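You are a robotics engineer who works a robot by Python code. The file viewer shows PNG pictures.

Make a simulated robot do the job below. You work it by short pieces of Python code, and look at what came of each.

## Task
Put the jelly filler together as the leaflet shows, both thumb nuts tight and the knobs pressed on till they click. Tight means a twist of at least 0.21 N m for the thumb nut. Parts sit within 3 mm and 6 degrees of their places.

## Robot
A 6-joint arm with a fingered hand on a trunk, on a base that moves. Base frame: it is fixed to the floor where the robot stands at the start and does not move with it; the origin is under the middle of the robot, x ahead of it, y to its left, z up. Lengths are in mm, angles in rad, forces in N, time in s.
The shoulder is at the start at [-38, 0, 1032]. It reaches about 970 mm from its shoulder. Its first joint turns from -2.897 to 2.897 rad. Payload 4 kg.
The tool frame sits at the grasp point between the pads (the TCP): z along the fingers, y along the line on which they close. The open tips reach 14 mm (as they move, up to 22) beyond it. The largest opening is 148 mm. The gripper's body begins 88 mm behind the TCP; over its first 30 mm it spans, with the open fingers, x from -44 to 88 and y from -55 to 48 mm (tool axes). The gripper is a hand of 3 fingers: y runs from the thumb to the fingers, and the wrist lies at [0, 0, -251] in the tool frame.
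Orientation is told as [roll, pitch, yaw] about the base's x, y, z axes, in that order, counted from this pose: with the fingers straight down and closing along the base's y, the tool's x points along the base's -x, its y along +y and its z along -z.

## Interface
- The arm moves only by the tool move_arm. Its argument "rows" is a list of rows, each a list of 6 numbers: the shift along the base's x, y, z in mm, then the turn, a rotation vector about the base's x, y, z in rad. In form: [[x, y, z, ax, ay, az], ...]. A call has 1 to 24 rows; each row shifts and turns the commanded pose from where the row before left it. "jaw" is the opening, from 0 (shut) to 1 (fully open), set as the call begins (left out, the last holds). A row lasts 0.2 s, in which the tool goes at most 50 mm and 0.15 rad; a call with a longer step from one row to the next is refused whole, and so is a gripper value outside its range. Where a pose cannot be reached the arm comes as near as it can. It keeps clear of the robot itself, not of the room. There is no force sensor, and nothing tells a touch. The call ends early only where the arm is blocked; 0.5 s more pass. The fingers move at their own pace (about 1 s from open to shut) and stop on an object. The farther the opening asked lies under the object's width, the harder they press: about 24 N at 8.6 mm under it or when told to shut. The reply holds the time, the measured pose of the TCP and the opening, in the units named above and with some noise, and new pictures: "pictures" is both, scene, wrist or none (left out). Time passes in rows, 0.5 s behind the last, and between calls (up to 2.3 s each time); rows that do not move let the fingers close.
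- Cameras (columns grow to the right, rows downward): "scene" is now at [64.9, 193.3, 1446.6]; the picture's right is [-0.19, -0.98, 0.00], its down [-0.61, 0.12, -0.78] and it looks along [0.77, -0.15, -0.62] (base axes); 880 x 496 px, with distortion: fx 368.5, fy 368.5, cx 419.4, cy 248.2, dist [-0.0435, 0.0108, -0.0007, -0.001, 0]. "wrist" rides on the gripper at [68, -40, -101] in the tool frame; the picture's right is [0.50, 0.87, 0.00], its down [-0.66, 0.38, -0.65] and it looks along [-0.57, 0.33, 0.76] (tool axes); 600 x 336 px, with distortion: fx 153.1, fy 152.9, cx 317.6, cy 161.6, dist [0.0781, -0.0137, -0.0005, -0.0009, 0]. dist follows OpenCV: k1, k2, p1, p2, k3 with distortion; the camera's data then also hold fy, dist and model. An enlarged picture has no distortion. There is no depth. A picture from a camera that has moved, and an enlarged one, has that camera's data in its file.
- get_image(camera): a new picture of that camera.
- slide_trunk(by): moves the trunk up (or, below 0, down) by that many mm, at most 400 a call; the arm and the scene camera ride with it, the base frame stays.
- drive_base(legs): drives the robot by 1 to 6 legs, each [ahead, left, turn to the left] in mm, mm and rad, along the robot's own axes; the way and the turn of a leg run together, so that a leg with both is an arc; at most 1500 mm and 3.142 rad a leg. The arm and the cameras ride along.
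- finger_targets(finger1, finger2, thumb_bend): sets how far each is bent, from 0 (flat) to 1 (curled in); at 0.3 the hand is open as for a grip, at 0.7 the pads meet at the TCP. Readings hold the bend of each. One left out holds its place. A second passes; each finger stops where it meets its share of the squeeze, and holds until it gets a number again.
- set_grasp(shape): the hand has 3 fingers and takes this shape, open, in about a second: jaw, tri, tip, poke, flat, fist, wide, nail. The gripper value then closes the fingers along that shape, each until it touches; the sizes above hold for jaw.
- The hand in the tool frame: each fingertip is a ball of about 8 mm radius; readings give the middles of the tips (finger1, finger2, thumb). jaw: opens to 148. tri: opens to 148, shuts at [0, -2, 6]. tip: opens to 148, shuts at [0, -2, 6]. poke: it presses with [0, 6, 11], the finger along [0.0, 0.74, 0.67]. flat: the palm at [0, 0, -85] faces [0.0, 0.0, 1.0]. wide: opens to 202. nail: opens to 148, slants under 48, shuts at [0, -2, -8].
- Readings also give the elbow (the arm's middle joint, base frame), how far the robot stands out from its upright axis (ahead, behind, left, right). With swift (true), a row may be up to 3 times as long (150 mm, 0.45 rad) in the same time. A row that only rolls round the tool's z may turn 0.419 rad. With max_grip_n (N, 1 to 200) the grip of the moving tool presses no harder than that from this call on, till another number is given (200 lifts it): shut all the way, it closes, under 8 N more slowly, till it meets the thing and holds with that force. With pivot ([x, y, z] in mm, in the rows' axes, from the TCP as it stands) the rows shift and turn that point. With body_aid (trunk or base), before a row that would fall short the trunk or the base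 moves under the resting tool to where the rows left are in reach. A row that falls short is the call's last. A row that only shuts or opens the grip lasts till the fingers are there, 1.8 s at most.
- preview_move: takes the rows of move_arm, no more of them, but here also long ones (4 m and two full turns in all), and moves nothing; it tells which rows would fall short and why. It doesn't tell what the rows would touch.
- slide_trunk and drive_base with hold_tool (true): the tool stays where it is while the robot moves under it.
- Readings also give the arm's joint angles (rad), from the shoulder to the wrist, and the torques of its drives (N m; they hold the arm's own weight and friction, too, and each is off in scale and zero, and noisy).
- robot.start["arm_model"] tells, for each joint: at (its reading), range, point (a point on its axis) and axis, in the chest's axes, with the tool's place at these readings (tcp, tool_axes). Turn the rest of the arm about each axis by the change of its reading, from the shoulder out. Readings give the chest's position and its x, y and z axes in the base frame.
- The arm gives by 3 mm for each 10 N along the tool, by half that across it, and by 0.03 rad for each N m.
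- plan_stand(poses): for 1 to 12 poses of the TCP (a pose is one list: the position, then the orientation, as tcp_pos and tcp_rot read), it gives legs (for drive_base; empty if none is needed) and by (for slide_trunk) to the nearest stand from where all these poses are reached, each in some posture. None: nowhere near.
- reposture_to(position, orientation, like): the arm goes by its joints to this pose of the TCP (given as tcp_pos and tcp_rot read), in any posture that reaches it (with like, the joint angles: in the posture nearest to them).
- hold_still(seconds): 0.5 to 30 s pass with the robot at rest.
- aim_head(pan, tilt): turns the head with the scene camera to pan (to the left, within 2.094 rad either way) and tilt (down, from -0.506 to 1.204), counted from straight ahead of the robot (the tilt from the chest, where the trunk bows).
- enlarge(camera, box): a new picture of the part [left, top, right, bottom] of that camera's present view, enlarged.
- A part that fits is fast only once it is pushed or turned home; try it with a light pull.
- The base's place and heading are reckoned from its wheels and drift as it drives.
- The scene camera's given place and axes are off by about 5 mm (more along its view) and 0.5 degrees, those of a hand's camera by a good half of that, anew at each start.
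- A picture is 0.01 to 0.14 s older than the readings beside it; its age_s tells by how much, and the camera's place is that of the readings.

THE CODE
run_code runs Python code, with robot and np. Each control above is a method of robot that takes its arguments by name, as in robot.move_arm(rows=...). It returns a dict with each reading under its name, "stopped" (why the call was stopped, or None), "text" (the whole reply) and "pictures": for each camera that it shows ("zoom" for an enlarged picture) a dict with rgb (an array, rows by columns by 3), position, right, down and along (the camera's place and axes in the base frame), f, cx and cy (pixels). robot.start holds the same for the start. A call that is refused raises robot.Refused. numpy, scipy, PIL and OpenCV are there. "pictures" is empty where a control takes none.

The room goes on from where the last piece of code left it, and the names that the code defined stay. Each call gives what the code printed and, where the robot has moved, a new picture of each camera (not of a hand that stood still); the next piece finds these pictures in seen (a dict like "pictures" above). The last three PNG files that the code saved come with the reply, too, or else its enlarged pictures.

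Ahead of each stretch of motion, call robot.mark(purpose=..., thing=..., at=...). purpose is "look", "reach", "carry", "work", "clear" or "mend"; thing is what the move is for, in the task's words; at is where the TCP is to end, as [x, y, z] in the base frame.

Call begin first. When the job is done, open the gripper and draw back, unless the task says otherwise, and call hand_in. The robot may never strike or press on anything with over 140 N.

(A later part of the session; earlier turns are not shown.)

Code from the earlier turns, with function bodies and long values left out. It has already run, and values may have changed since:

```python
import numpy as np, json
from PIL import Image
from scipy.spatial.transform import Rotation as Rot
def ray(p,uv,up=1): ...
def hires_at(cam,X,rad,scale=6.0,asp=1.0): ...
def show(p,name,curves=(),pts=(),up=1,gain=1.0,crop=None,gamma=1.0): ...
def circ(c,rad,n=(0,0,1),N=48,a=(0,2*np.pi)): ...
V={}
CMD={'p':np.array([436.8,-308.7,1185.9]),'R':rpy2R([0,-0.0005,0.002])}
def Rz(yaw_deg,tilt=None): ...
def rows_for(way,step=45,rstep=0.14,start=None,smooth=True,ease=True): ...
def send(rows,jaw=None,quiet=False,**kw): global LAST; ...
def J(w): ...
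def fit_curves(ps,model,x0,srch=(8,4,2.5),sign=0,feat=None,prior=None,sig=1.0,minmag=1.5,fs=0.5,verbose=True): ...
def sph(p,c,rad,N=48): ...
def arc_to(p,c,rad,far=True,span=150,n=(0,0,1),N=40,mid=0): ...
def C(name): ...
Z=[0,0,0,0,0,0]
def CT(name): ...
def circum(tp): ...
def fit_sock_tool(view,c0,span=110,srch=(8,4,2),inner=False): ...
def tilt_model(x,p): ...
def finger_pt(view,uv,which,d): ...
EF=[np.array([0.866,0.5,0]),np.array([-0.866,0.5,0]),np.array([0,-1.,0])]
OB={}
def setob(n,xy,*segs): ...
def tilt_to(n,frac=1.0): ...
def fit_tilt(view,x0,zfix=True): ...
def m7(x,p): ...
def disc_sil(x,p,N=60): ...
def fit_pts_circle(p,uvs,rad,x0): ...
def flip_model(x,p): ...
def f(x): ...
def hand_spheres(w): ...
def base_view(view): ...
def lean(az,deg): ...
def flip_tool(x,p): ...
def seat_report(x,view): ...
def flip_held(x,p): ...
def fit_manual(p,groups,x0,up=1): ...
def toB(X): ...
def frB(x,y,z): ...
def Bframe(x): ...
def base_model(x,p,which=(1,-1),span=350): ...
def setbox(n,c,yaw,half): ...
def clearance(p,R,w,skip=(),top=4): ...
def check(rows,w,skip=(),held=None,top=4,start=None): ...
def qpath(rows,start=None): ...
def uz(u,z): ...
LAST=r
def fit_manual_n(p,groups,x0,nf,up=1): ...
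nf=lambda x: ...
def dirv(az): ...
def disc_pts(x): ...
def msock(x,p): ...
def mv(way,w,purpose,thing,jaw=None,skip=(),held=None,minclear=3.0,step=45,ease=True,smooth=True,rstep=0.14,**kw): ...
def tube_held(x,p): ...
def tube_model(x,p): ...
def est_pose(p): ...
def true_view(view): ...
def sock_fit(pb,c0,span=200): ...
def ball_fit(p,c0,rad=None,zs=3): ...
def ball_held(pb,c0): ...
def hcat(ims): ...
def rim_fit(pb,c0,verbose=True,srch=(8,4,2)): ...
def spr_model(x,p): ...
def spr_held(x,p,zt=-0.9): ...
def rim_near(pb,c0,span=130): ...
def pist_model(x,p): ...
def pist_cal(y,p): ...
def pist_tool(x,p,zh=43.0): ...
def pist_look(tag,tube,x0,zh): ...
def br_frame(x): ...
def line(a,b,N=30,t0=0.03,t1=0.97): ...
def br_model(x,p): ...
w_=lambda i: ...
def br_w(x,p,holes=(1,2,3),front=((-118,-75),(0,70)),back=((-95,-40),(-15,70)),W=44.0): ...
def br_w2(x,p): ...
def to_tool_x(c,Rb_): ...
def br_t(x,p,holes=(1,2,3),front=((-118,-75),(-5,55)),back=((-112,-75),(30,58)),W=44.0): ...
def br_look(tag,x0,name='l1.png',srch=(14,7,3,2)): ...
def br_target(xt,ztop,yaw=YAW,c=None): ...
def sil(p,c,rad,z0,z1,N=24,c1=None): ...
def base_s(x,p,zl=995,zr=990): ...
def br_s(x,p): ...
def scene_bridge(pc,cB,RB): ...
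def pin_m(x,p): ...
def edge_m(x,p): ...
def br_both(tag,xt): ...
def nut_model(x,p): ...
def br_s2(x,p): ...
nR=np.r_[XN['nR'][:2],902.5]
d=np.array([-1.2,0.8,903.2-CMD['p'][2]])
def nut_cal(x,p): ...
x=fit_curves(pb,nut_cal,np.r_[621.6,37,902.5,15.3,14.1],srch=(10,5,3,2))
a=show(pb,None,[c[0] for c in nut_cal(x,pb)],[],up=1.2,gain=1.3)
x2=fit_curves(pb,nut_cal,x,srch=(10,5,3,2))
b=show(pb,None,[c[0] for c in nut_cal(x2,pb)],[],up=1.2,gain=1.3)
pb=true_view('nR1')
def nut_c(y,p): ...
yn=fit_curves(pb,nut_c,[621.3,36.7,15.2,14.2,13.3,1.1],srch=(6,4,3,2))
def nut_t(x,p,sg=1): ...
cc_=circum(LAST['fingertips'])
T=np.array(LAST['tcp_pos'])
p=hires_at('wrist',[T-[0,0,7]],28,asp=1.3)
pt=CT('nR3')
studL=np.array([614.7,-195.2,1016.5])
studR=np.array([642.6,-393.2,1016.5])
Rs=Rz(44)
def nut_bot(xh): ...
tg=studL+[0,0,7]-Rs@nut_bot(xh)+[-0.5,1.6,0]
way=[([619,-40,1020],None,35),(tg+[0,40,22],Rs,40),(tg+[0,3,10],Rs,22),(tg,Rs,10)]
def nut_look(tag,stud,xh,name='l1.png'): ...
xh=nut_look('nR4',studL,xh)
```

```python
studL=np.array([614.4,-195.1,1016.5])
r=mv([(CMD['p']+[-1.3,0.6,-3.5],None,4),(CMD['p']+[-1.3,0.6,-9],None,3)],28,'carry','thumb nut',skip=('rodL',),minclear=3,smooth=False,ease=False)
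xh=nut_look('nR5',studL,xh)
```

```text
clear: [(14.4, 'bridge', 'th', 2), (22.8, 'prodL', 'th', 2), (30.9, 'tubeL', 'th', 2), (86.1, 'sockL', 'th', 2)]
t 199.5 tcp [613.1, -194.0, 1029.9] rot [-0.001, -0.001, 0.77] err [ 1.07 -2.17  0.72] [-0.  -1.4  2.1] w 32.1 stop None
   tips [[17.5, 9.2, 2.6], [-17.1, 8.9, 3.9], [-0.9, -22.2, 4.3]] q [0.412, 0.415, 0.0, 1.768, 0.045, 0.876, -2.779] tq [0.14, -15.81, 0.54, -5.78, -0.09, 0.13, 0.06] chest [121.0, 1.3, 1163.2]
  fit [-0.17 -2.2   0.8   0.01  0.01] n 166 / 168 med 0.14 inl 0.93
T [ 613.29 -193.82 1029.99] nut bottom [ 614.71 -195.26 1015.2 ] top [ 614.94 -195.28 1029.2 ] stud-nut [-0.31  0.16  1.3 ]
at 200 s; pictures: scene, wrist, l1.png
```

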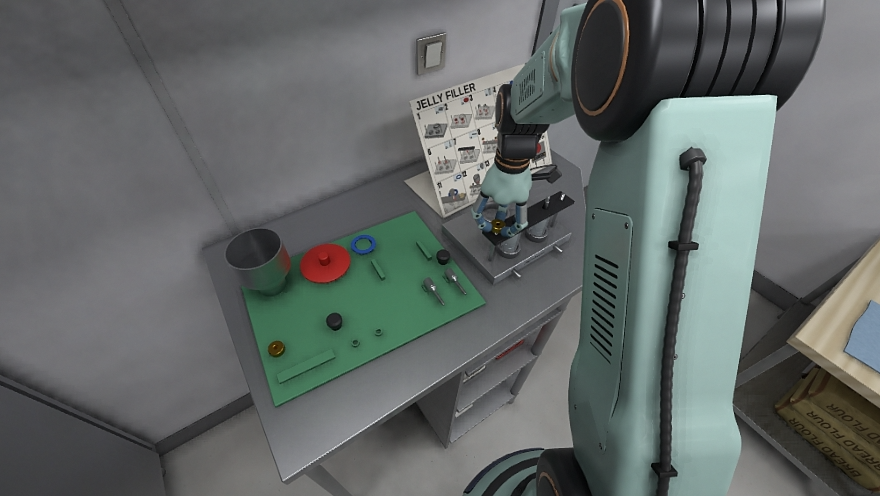

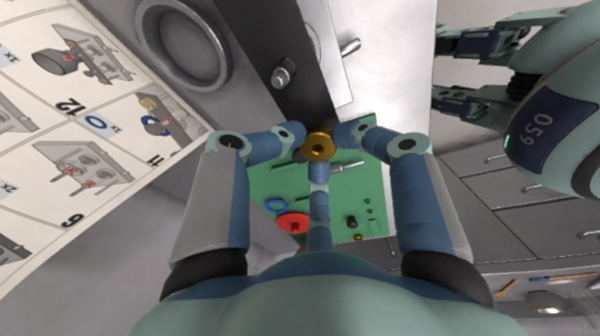

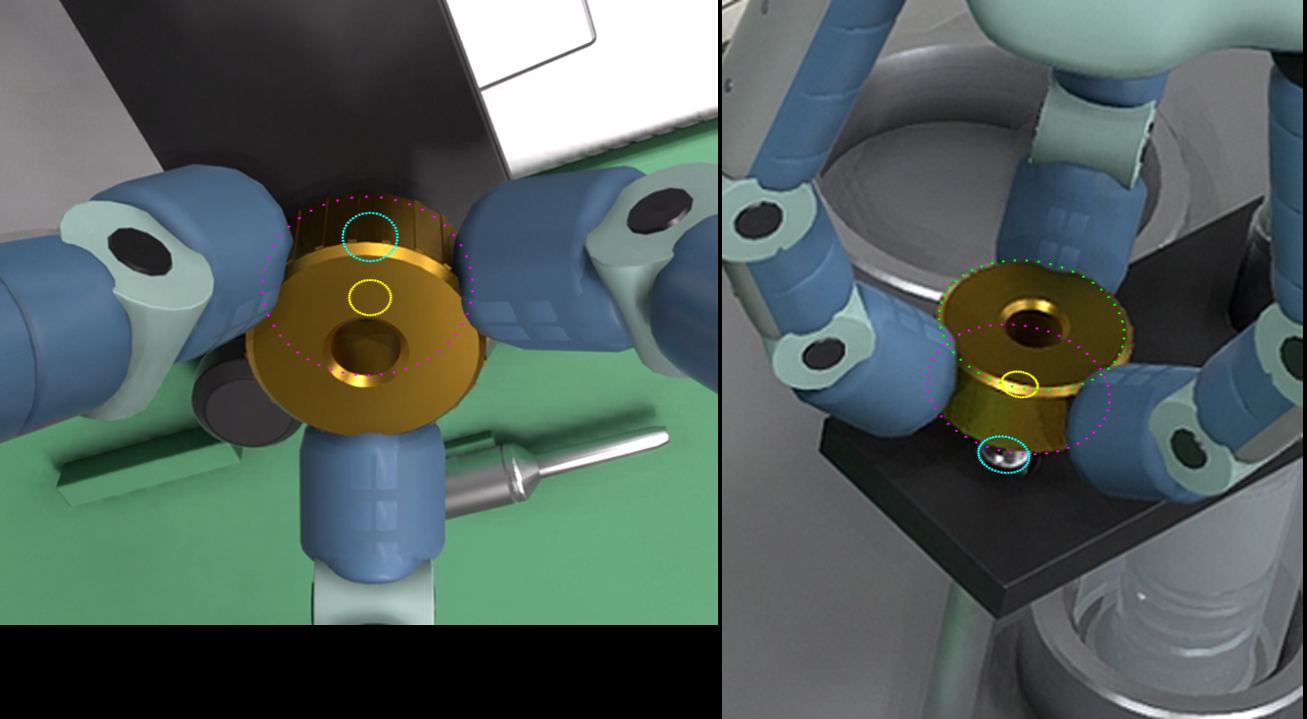

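```python
r=mv([(CMD['p']+[0,0,-4],None,2.5)],28,'carry','thumb nut',skip=('rodL',),minclear=3,smooth=False,ease=False)
xh=nut_look('nR6',studL,xh)
```

```text
clear: [(10.4, 'bridge', 'th', 1), (21.7, 'prodL', 'th', 1), (27.7, 'tubeL', 'th', 1), (82.1, 'sockL', 'th', 1)]
t 200.2 tcp [613.5, -193.2, 1025.3] rot [-0.001, -0.001, 0.77] err [ 1.47 -1.37  0.12] [-0.  -1.4  2.1] w 32.0 stop None
   tips [[16.6, 9.6, 4.0], [-17.1, 8.9, 3.9], [-0.9, -22.2, 4.3]] q [0.41, 0.421, 0.0, 1.773, 0.045, 0.867, -2.779] tq [0.01, -15.05, 0.52, -5.54, -0.09, 0.52, 0.09] chest [121.2, 1.1, 1163.2]
  fit [-0.19 -2.35  0.9  -0.    0.  ] n 165 / 168 med 0.13 inl 0.94
T [ 613.46 -193.06 1025.55] nut bottom [ 615.24 -194.56 1010.65] top [ 615.24 -194.62 1024.65] stud-nut [-0.84 -0.54  5.85]
at 200 s; pictures: scene, wrist, l1.png
```

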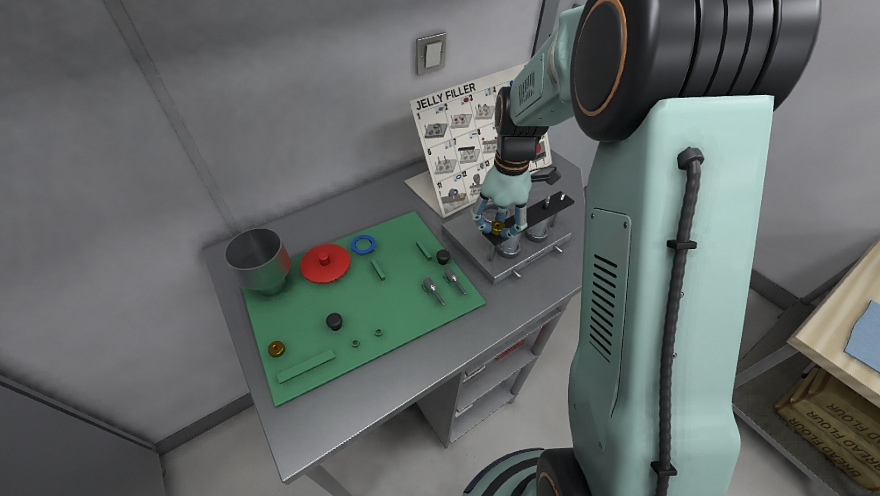

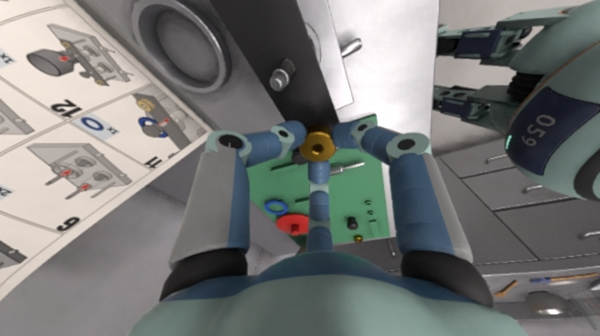

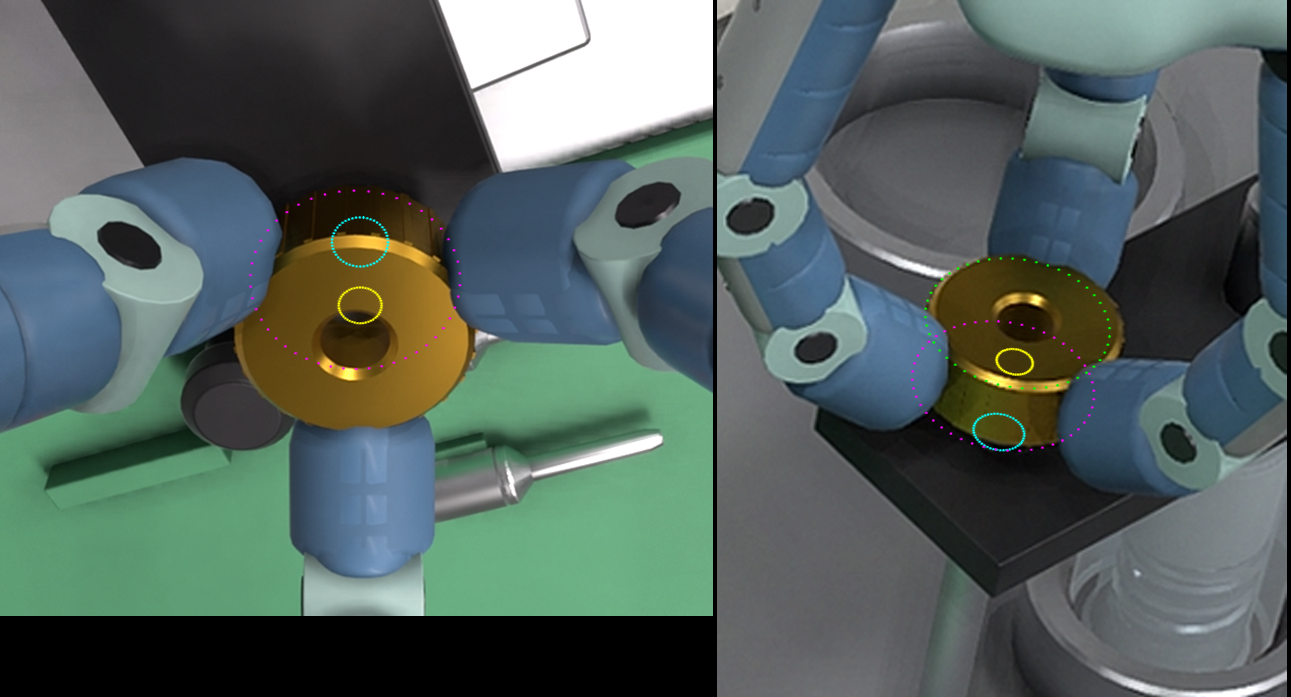

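```python
r=mv([(CMD['p']+[0.25,-0.1,-4],None,2.5)],28,'carry','thumb nut',skip=('rodL',),minclear=3,smooth=False,ease=False)
xh=nut_look('nR7',studL,xh)
```

```text
clear: [(6.4, 'bridge', 'th', 1), (20.6, 'prodL', 'th', 1), (24.7, 'tubeL', 'th', 1), (78.2, 'sockL', 'th', 1)]
t 201.0 tcp [613.6, -193.0, 1022.0] rot [-0.001, -0.001, 0.77] err [ 1.32 -1.07  0.82] [-0.  -1.4  2.1] w 31.6 stop None
   tips [[16.6, 9.6, 4.0], [-17.1, 8.9, 3.9], [-0.9, -22.2, 4.3]] q [0.41, 0.428, 0.0, 1.775, 0.045, 0.859, -2.779] tq [0.21, -15.32, 0.5, -5.67, -0.02, 0.35, 0.06] chest [121.0, 1.2, 1163.2]
  fit [-0.09 -2.44  0.85 -0.    0.01] n 158 / 168 med 0.14 inl 0.94
T [ 613.34 -193.37 1021.62] nut bottom [ 615.11 -194.97 1006.77] top [ 615.1  -195.06 1020.77] stud-nut [-0.71 -0.13  9.73]
at 201 s; pictures: scene, wrist, l1.png
```

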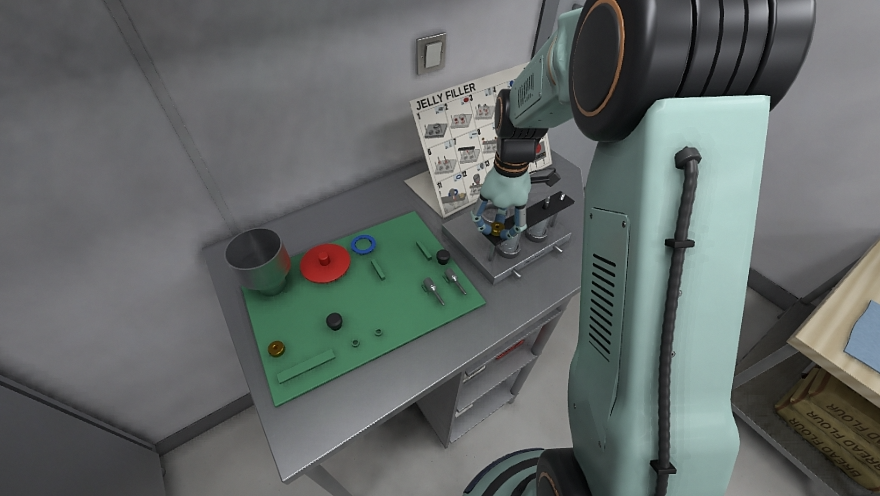

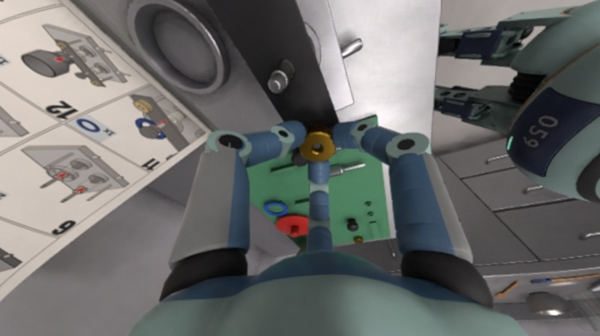

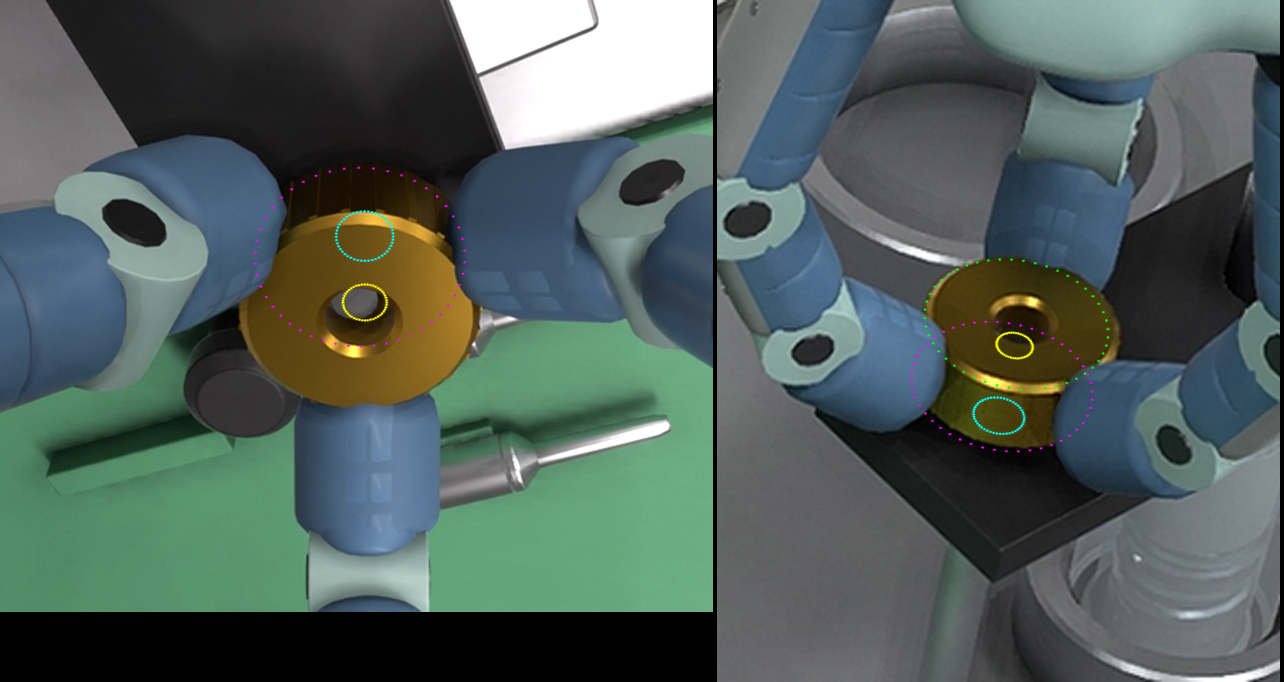

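```python
r=mv([(CMD['p']+[0.2,-0.1,-3.5],None,2.5)],28,'carry','thumb nut',skip=('rodL','bridge'),minclear=3,smooth=False,ease=False)
xh=nut_look('nR8',studL,xh)
```

```text
clear: [(19.8, 'prodL', 'th', 1), (22.3, 'tubeL', 'th', 1), (74.7, 'sockL', 'th', 1), (92.0, 'plate', 'f1', 1)]
t 201.7 tcp [614.5, -193.2, 1019.7] rot [-0.004, -0.003, 0.771] err [ 2.02 -1.17  2.02] [-0.8 -4.9  3. ] w 31.5 stop None
   tips [[16.0, 9.4, 5.1], [-16.7, 8.8, 4.5], [-0.9, -22.2, 4.3]] q [0.41, 0.433, 0.0, 1.775, 0.045, 0.852, -2.779] tq [0.23, -13.63, 0.48, -4.42, -0.19, 0.5, 0.12] chest [120.8, 1.4, 1163.2]
  fit [-0.12 -2.58  0.46 -0.    0.  ] n 156 / 168 med 0.18 inl 0.94
T [ 614.07 -193.51 1019.13] nut bottom [ 616.01 -195.24 1004.67] top [ 615.96 -195.28 1018.67] stud-nut [-1.61  0.14 11.83]
at 202 s; pictures: scene, wrist, l1.png
```

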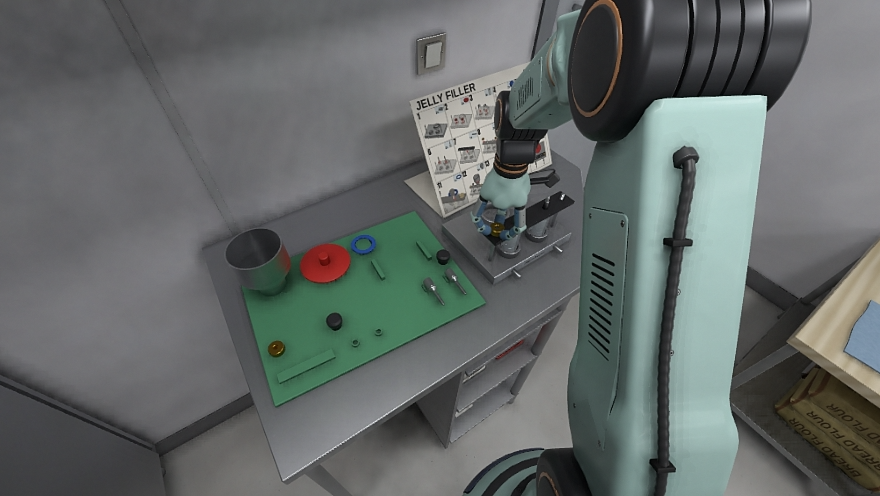

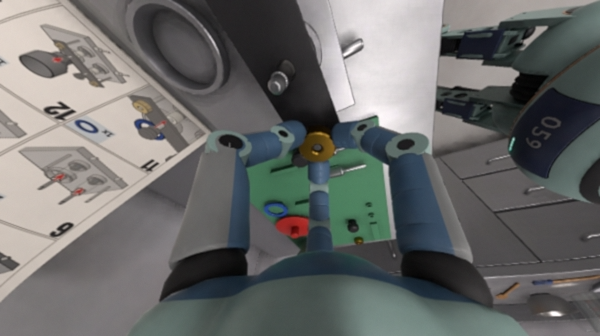

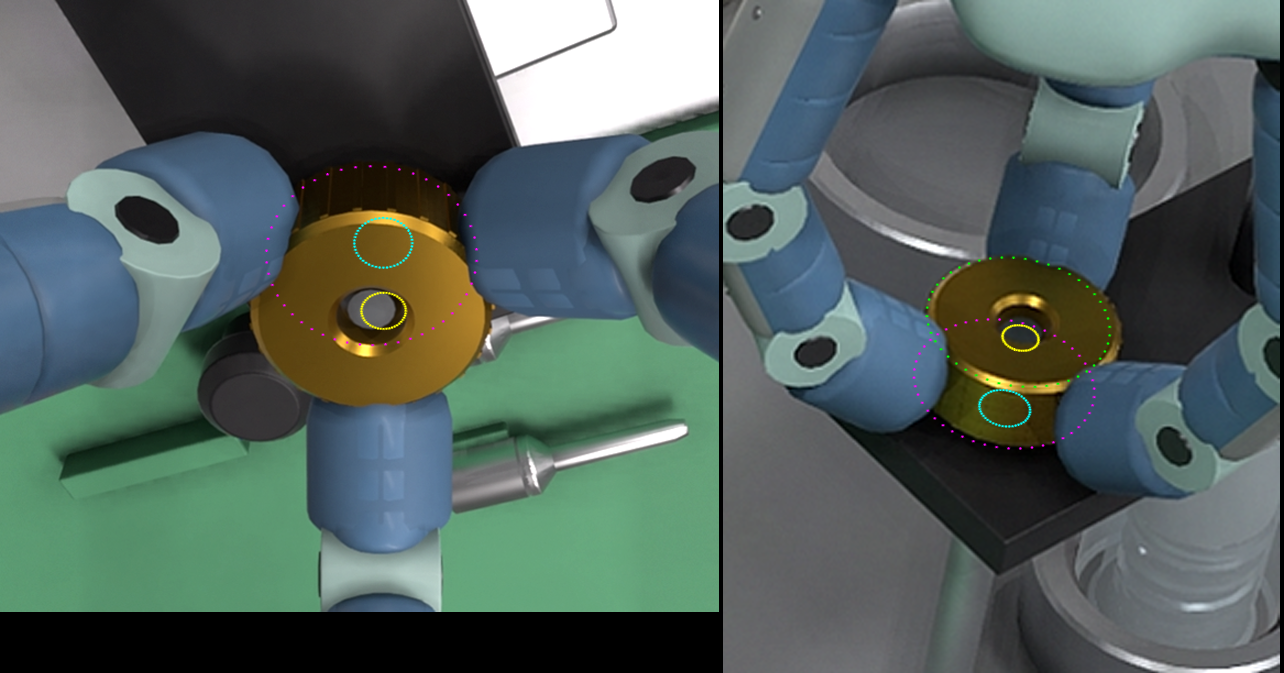

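```python
T=np.array(LAST['tcp_pos']); pb=true_view('nR8')
p=hires_at('scene',[T+[0,0,25]],75); V['hand_s']=p; pc=C('hand_s')
S,lab=hand_spheres(2*20-16); X=pb['T']+S[:,:3]@pb['R'].T
cur=[np.vstack([sph(pc,X[i],S[i,3]) for i in range(k*21,k*21+21) if i%7 in (0,6)]) for k in range(3)]
show(pc,'l1.png',cur,[],up=2.2,gain=1.3)
prodL=np.array([622.3,-249.5])
for psi in (8,-112,-232):
    print(psi,[ (w,z,clearance(np.r_[614.8,-195.1,z],Rz(psi),w,skip=('rodL','bridge','tubeL'),top=1)[0][0]) for w in (24,36) for z in (1019,1016)])
for v_ in ('sR4s','sR5s','sL4s','pR6s'): print(v_,V[v_]['tips'],V[v_]['rgb'].shape)
```

```text
8 [(24, 1019, 4.4), (24, 1016, 2.7), (36, 1019, 1.0), (36, 1016, -0.9)]
-112 [(24, 1019, -0.1), (24, 1016, -1.6), (36, 1019, -4.5), (36, 1016, -5.6)]
-232 [(24, 1019, -0.1), (24, 1016, -1.6), (36, 1019, -4.5), (36, 1016, -5.6)]
sR4s [[ 14.8   8.6   5. ]
 [-14.7   8.8   4.9]
 [  0.5 -19.2   4.8]] (221, 221, 3)
sR5s [[ 22.5  12.5   5. ]
 [-22.2  11.4   5.5]
 [  0.1 -25.5   6.3]] (316, 223, 3)
sL4s [[ 15.6   8.9   5.9]
 [-16.3   9.1   4.5]
 [  0.  -18.    5.9]] (213, 213, 3)
pR6s [[ 20.   12.1   6.5]
 [-20.3  10.7   6.1]
 [  0.2 -22.2   6. ]] (486, 414, 3)
at 202 s; pictures: l1.png
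```

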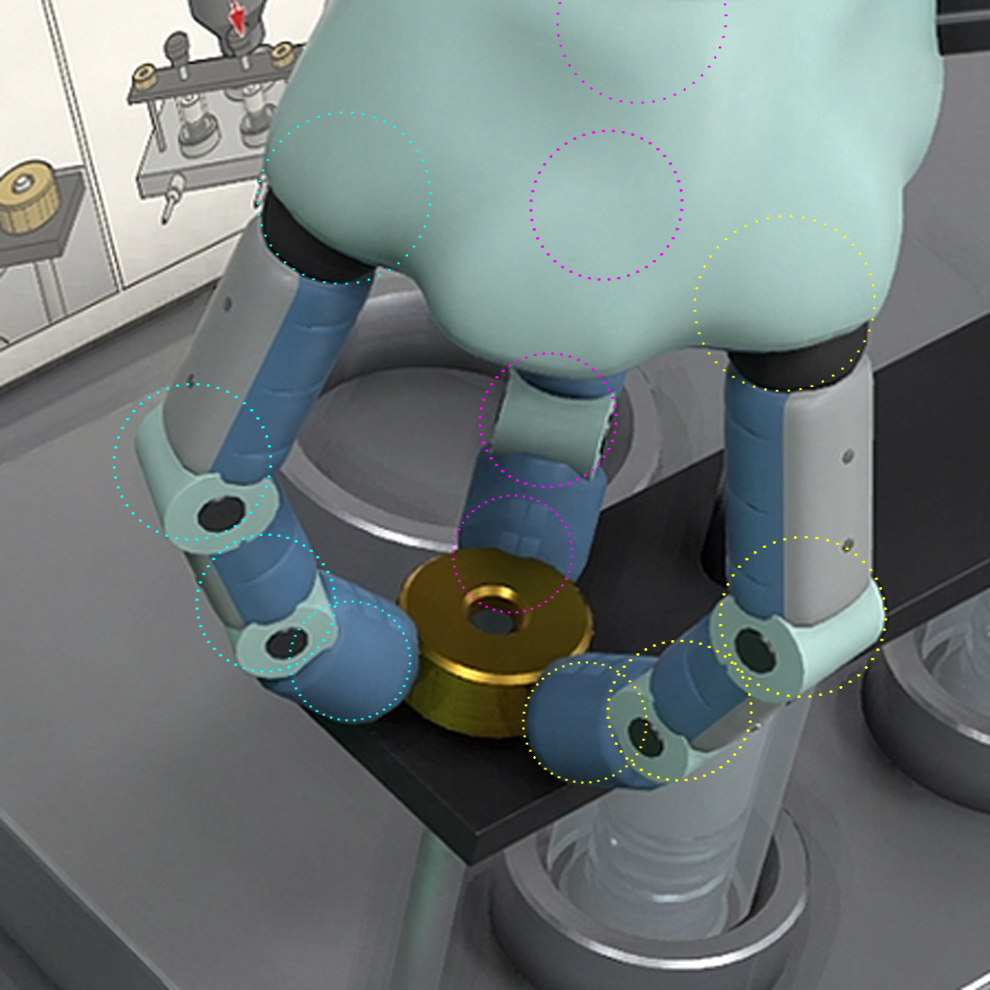

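```python
def to_t(X): return (X-pb['T'])@pb['R']
for nm,e,pts in (('f1',EF[0],((755,650),(646,737))),('f2',EF[1],((221,514),(288,644)))):
    eb=pb['R']@e; nb=np.cross([0,0,1],eb); nb*=np.sign(nb@(pc['position']-pb['T']))
    for uv,hw in zip(pts,(10.3,9.3)):
        o,d=ray(pc,(np.array(uv)+0.5)/2.2-0.5); t=((pb['T']+nb*hw-o)@nb)/(d@nb); X=o+d*t; xt_=to_t(X)
        print(nm,'r',round(xt_@e,1),'z',round(xt_[2],1),'px/mm',round(pc['f']*2.2/((X-o)@pc['along']),2))
print(LAST['fingertips'],LAST['bend'])
```

```text
f1 r 52.4 z -42.8 px/mm 6.98
f1 r 38.3 z -12.0 px/mm 6.68
f2 r 50.5 z -41.6 px/mm 6.78
f2 r 36.0 z -10.7 px/mm 6.55
[[16.0, 9.4, 5.1], [-16.7, 8.8, 4.5], [-0.9, -22.2, 4.3]] [0.65, 0.65, 0.61]
at 202 s; pictures: none, as the robot has not moved
```

```python
def psi_now():
    return np.degrees(np.arctan2(-CMD['R'][1,0],-CMD['R'][0,0]))
def roll_rows(dpsi,piv_t=(0,0),dz=0.,rmax=0.41,ease=True,shift=(0,0)):
    th=np.radians(dpsi); n=int(np.ceil(abs(th)/rmax-1e-6))
    if ease and n>=4: n=int(np.ceil(abs(th)/rmax+1-1e-6)); w=np.r_[0.5,np.ones(n-2),0.5]
    else: w=np.ones(n)
    f=np.r_[0,np.cumsum(w)]/w.sum(); off=CMD['R']@np.r_[piv_t,0]
    P=np.array([off-Rot.from_rotvec([0,0,th*s]).apply(off)+[shift[0]*s,shift[1]*s,dz*s] for s in f])
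    return [list(map(float,np.r_[P[i+1]-P[i],0,0,th*(f[i+1]-f[i])])) for i in range(n)]
print(circum(LAST['fingertips']),psi_now())
rows=roll_rows(-317,(-0.1,-2.3),-1.0); print(len(rows),np.round(qpath(rows)[[0,-1]],2))
robot.mark(purpose='work',thing='thumb nut',at=list(map(float,CMD['p']+np.sum(np.array(rows)[:,:3],0))))
try: r=send(rows,pictures='none')
except robot.Refused as e: print('refused',e)
xh=nut_look('nR9',studL,xh)
```

```text
(array([-0.14, -2.29]), np.float64(19.92771847530289)) 43.99999999999999
15 [[ 0.41  0.44  1.78  0.05  0.85 -2.57  0.  ]
 [ 0.41  0.44  1.78  0.05  0.85  2.76  0.  ]]
t 205.1 tcp [612.7, -195.2, 1018.3] rot [-0.002, 0.001, 1.521] err [ 0.85 -1.61  1.62] [-1.1 -1.9  2.6] w 31.6 stop None
   tips [[17.0, 8.3, 4.6], [-15.7, 8.5, 4.5], [-0.9, -22.2, 4.3]] q [0.414, 0.435, 0.0, 1.777, 0.045, 0.85, 2.751] tq [0.9, -13.58, 0.6, -4.36, 0.04, 0.0, 0.13] chest [120.7, 1.6, 1163.2]
  fit [-0.38 -2.45  1.47 -0.   -0.  ] n 152 / 168 med 0.31 inl 0.88
T [ 612.89 -195.28 1017.95] nut bottom [ 615.4  -195.02 1002.48] top [ 615.36 -195.02 1016.48] stud-nut [-1.   -0.08 14.02]
at 205 s; pictures: scene, wrist, l1.png
```

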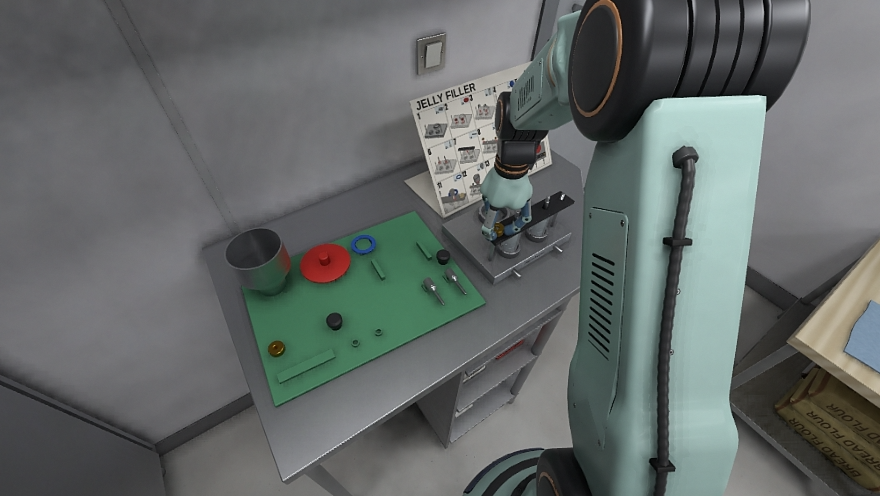

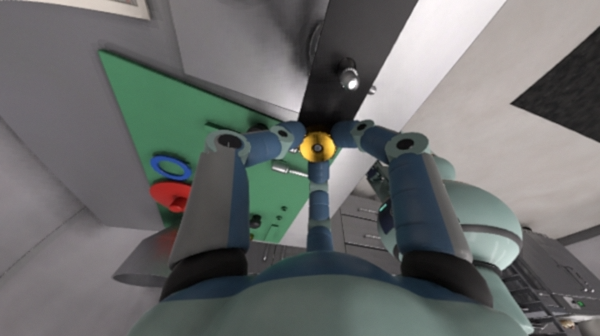

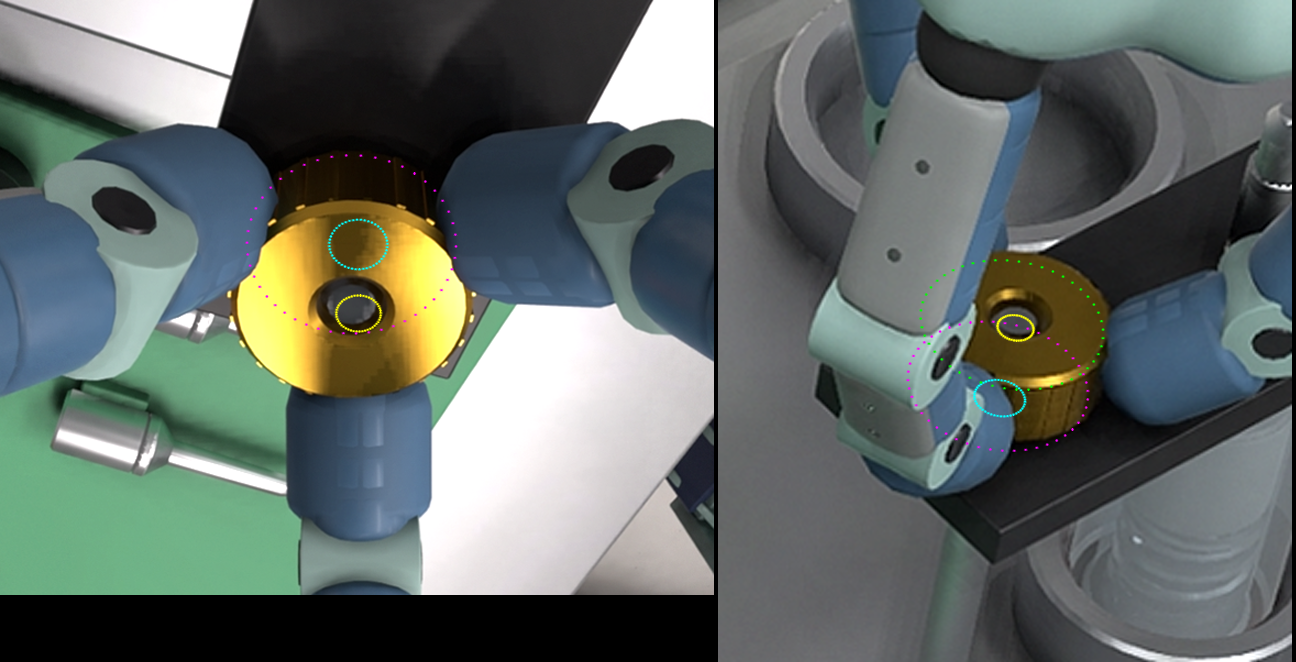

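```python
PIV=(-0.1,-2.3)
def wind_back(dpsi,zend,up=18,shift=(0,0)):
    rows=roll_rows(dpsi,PIV,0.,shift=shift); rows=[list(r_) for r_ in rows]
    dz=zend-CMD['p'][2]
    rows=[[0,0,up*0.6,0,0,0]]+rows+[[0,0,-up*0.45+dz,0,0,0]]
    rows[1][2]+=up*0.4; rows[-2][2]-=up*0.55
    return rows
rows=wind_back(317,1017.0)
check(rows,35,skip=('rodL','bridge','tubeL'))
robot.mark(purpose='work',thing='thumb nut',at=list(map(float,CMD['p']+np.sum(np.array(rows)[:,:3],0))))
r=send([Z]+rows,jaw=J(40),pictures='none')
xh=nut_look('nR10',studL,xh)
```

```text
clear: [(3.9, 'prodL', 'f1', 3), (73.7, 'sockL', 'th', 16), (84.0, 'prodR', 'f1', 3), (90.3, 'tubeR', 'f1', 3)]
Traceback (most recent call last):
  File "code158", line 11, in <module>
    r=send([Z]+rows,jaw=J(40),pictures='none')
  File "code16", line 35, in send
    r=robot.move_arm(rows=part,**a)
Refused: row 3 steps farther than a row can; nothing moved
at 205 s; pictures: scene, wrist
```

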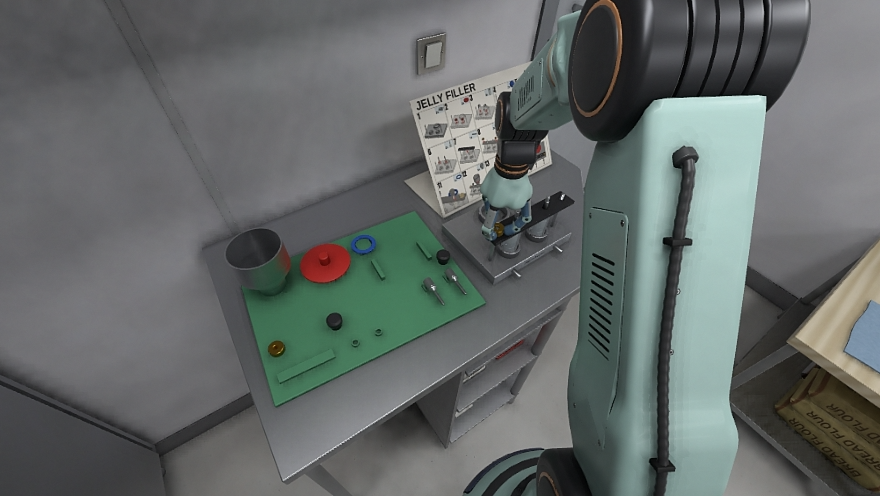

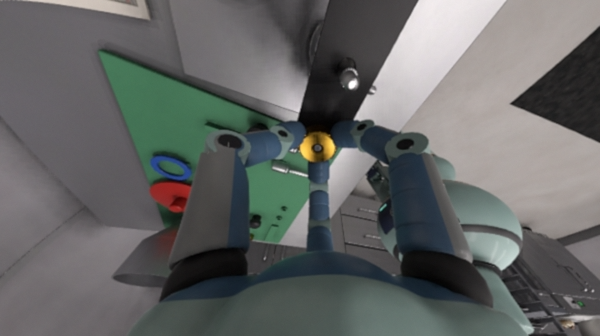

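```python
def wind_back(dpsi,zend,up=18,shift=(0,0)):
    th=np.radians(dpsi); n=int(np.ceil((abs(th)-0.28)/0.41)); s=np.sign(th)
    a=np.r_[0,0.14*s,np.full(n,(th-0.28*s)/n),0.14*s,0]; dz=zend-CMD['p'][2]
    z=np.r_[up*0.55,up*0.45,np.zeros(n),-up*0.5,-up*0.5+dz]
    A=np.r_[0,np.cumsum(a)]; off=CMD['R']@np.r_[PIV,0]
    P=np.array([off-Rot.from_rotvec([0,0,t]).apply(off)+np.r_[shift,0]*t/th for t in A])
    return [list(map(float,np.r_[(P[i+1]-P[i])[:2],z[i],0,0,a[i]])) for i in range(len(a))]
rows=wind_back(317,1017.0)
c_=check(rows,40,skip=('rodL','bridge','tubeL')); assert c_>1
robot.mark(purpose='work',thing='thumb nut',at=list(map(float,CMD['p']+np.sum(np.array(rows)[:,:3],0))))
r=send([Z]+rows,jaw=J(40),pictures='none')
def nut_on(tag,stud,ztop,name='l1.png'):
    """nut top and stud top in the hand camera, base frame; depth of the stud's top under the nut's top"""
    p=hires_at('wrist',[np.r_[stud[:2],ztop-5]],27,asp=1.25); V[tag]=p; pb=true_view(tag)
    def m(x,p): return nut_t(np.r_[x[:3],0,0],p,-1)
    x=fit_curves(pb,m,np.r_[stud[:2]+[0.6,0],ztop],srch=(10,5,3,2))
    def m2(y,p): return [(circ([x[0]+y[1]*0,x[1],x[2]+y[0]],2.85,N=28),{})]
    print('nut top',x,'T',pb['T'],'in tool',(x-pb['T'])@pb['R'])
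    a=show(pb,None,[c[0] for c in m(x,pb)]+[circ([x[0],x[1],x[2]],2.85,N=28)],up=1.5,gain=1.2)
    p=hires_at('scene',[np.r_[stud[:2],ztop-8]],34); V[tag+'s']=p; pc=C(tag+'s')
    b=show(pc,None,[circ(x,14.2)],up=3,gain=1.3)
    Image.fromarray(hcat([a,b])).save(name); return x
xn=nut_on('nR10',studL,1017.3)
```

```text
clear: [(2.4, 'prodL', 'f1', 3), (73.5, 'sockL', 'th', 16), (82.7, 'prodR', 'f1', 3), (88.4, 'tubeR', 'f1', 3)]
t 209.6 tcp [611.0, -192.1, 1015.6] rot [0.002, -0.003, 0.771] err [-1.48 -0.07 -1.4 ] [ 3.5 -0.8  3.1] w 40.4 stop None
   tips [[24.2, 14.6, 5.7], [-23.3, 14.2, 5.7], [0.2, -28.1, 5.4]] q [0.412, 0.436, 0.0, 1.78, 0.049, 0.846, -2.784] tq [0.83, -15.34, 0.6, -6.75, -0.09, -0.11, 0.11] chest [120.8, 1.4, 1163.2]
  fit [ 615.46 -195.13 1017.73] n 156 / 168 med 0.21 inl 0.96
nut top [ 615.46 -195.13 1017.73] T [ 612.14 -193.11 1015.75] in tool [-0.98 -3.76 -1.98]
at 210 s; pictures: scene, wrist, l1.png
```

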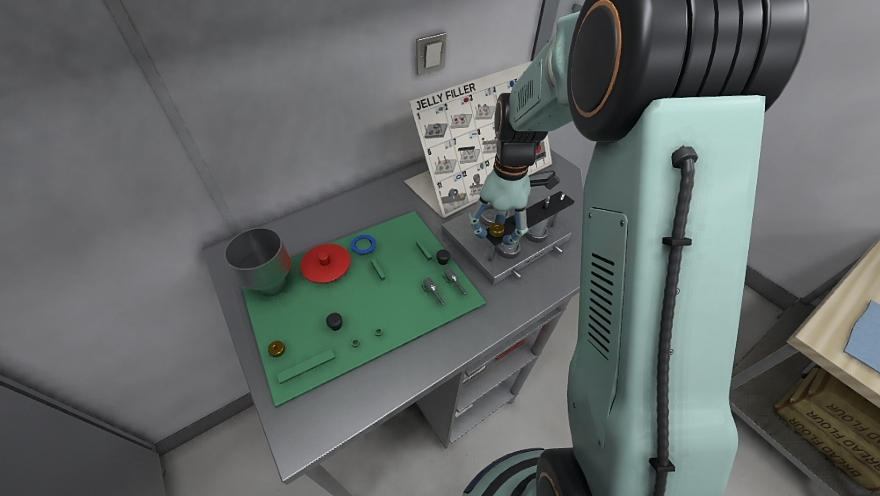

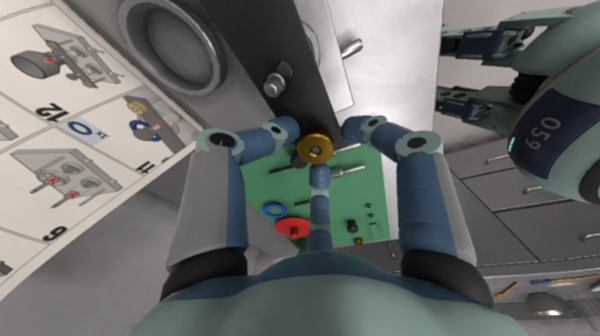

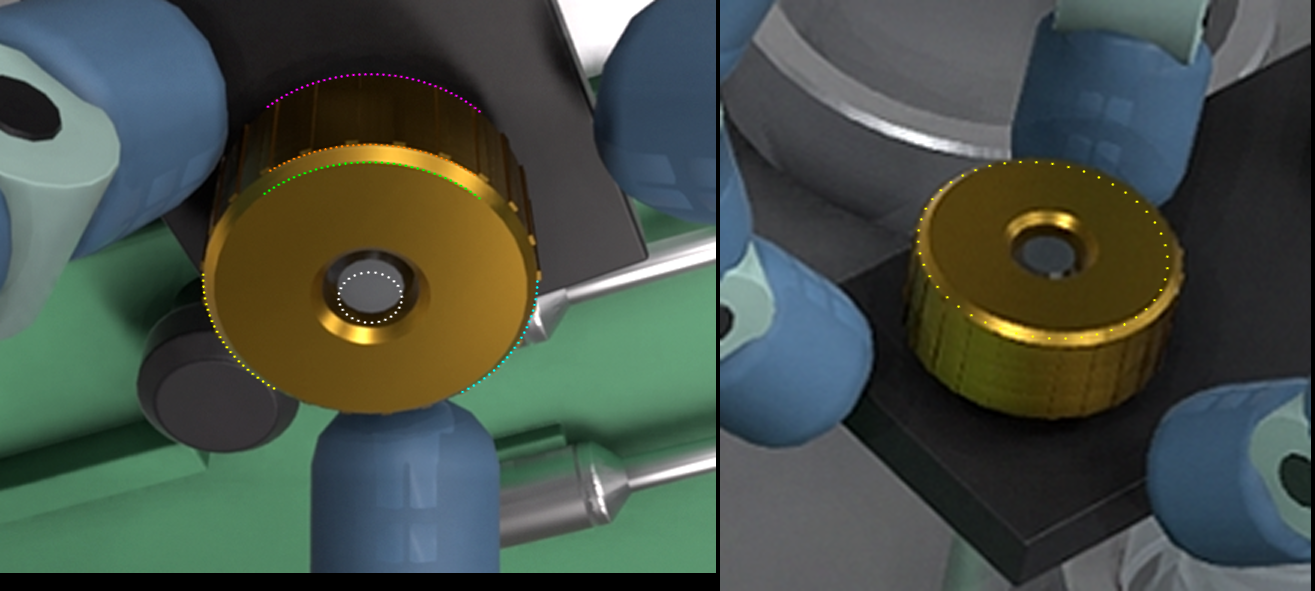

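```python
def regrip(shift_t,dz,force=10,w=20):
    d=CMD['R']@np.r_[shift_t,0]; d[2]=dz
    rows=([list(map(float,np.r_[d,0,0,0]))] if np.linalg.norm(d)>0.6 else [])+[Z]
    r=send(rows,jaw=J(w),pictures='none',max_grip_n=force); c=circum(LAST['fingertips']); print('grip centre',c); return c[0]
def held_nut(tag,x0):
    T=np.array(LAST['tcp_pos']); p=hires_at('wrist',[T-[0,0,5]],27,asp=1.25); V[tag]=p; pt=CT(tag); c0=circum(LAST['fingertips'])[0]
    x=fit_curves(pt,lambda y,p:nut_t(np.r_[y,0,0],p),np.r_[c0,x0],srch=(9,5,3,2),prior=lambda y:(y[:2]-c0)*0.5,verbose=False); print('nut in tool',x); return x,pt
c0=regrip((-0.7,-1.1),1.6)
x,pt=held_nut('nR11',-0.5)
show(pt,'l1.png',[c[0] for c in nut_t(np.r_[x,0,0],pt)],up=1.3)
```

```text
t 210.5 tcp [612.9, -194.3, 1017.3] rot [0.002, -0.002, 0.769] err [-0.85 -1.97 -1.3 ] [ 2.8 -0.   1.1] w 27.5 stop None
   tips [[16.9, 10.1, 5.4], [-16.4, 9.4, 6.6], [-0.3, -22.1, 6.3]] q [0.41, 0.438, 0.0, 1.772, 0.049, 0.853, -2.78] tq [-0.23, -15.79, 0.68, -6.63, 0.07, 0.07, 0.06] chest [121.0, 1.1, 1163.2]
grip centre (array([ 0.49, -1.83]), np.float64(20.285494755529186))
nut in tool [-0.12 -2.05 -0.32]
at 210 s; pictures: scene, wrist, l1.png
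```

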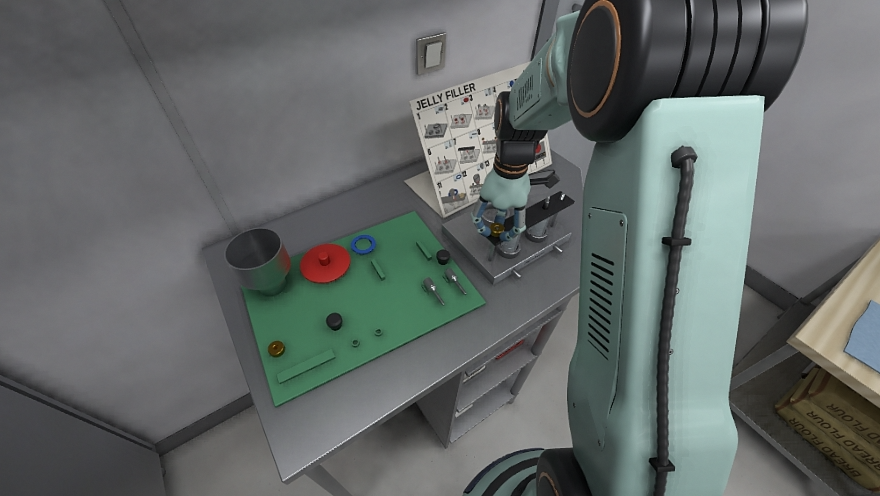

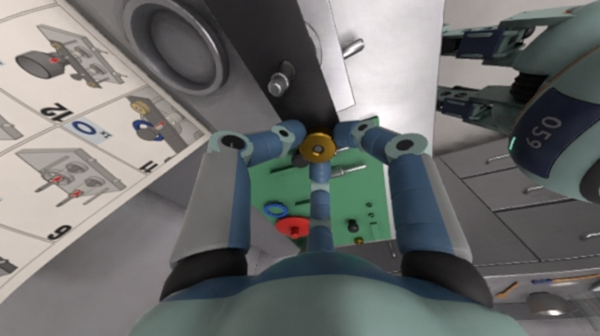

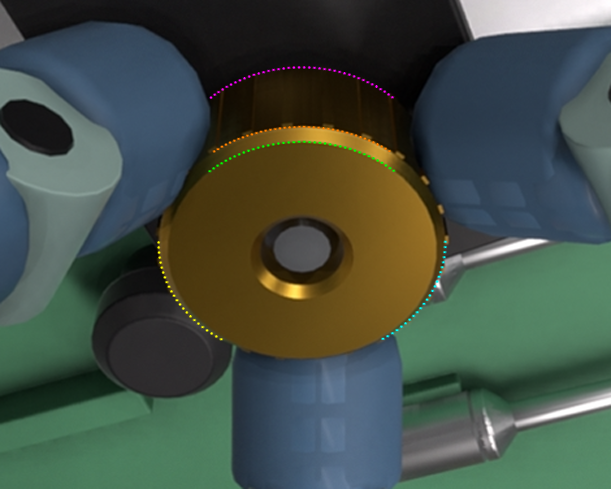

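```python
def stroke(dpsi,piv,dz,**kw):
    rows=roll_rows(dpsi,piv,dz,**kw)
    robot.mark(purpose='work',thing='thumb nut',at=list(map(float,CMD['p']+np.sum(np.array(rows)[:,:3],0))))
    return send(rows,pictures='none')
PIV=(0,-2.0)
r=stroke(-317,PIV,-0.4)
x,pt=held_nut('nR12',0.3)
a=show(pt,None,[c[0] for c in nut_t(np.r_[x,0,0],pt)],up=1.2)
p=hires_at('scene',[[615,-195.6,1035],[615,-195.6,960],[642,-394,1035],[642,-394,960]],35); V['nR12s']=p; pc=C('nR12s')
b=show(pc,None,[c[0] for c in br_s2([628.1,-295.1,1000.8,np.radians(98),0.003,0.005],pc)],up=1.3,gain=1.3)
Image.fromarray(hcat([a,b])).save('l1.png')
```

```text
t 214.4 tcp [614.3, -195.7, 1017.4] rot [0.001, 0.0, 1.522] err [ 1.16 -2.03 -0.8 ] [0.1 1.  3.6] w 25.6 stop None
   tips [[16.3, 9.6, 4.4], [-16.0, 10.4, 5.1], [0.1, -20.9, 6.1]] q [0.414, 0.44, 0.0, 1.772, 0.047, 0.852, 2.749] tq [0.23, -18.1, 0.46, -8.28, -0.12, -0.06, 0.08] chest [121.2, 1.2, 1163.2]
nut in tool [-0.82 -1.    1.26]
at 214 s; pictures: scene, wrist, l1.png
```

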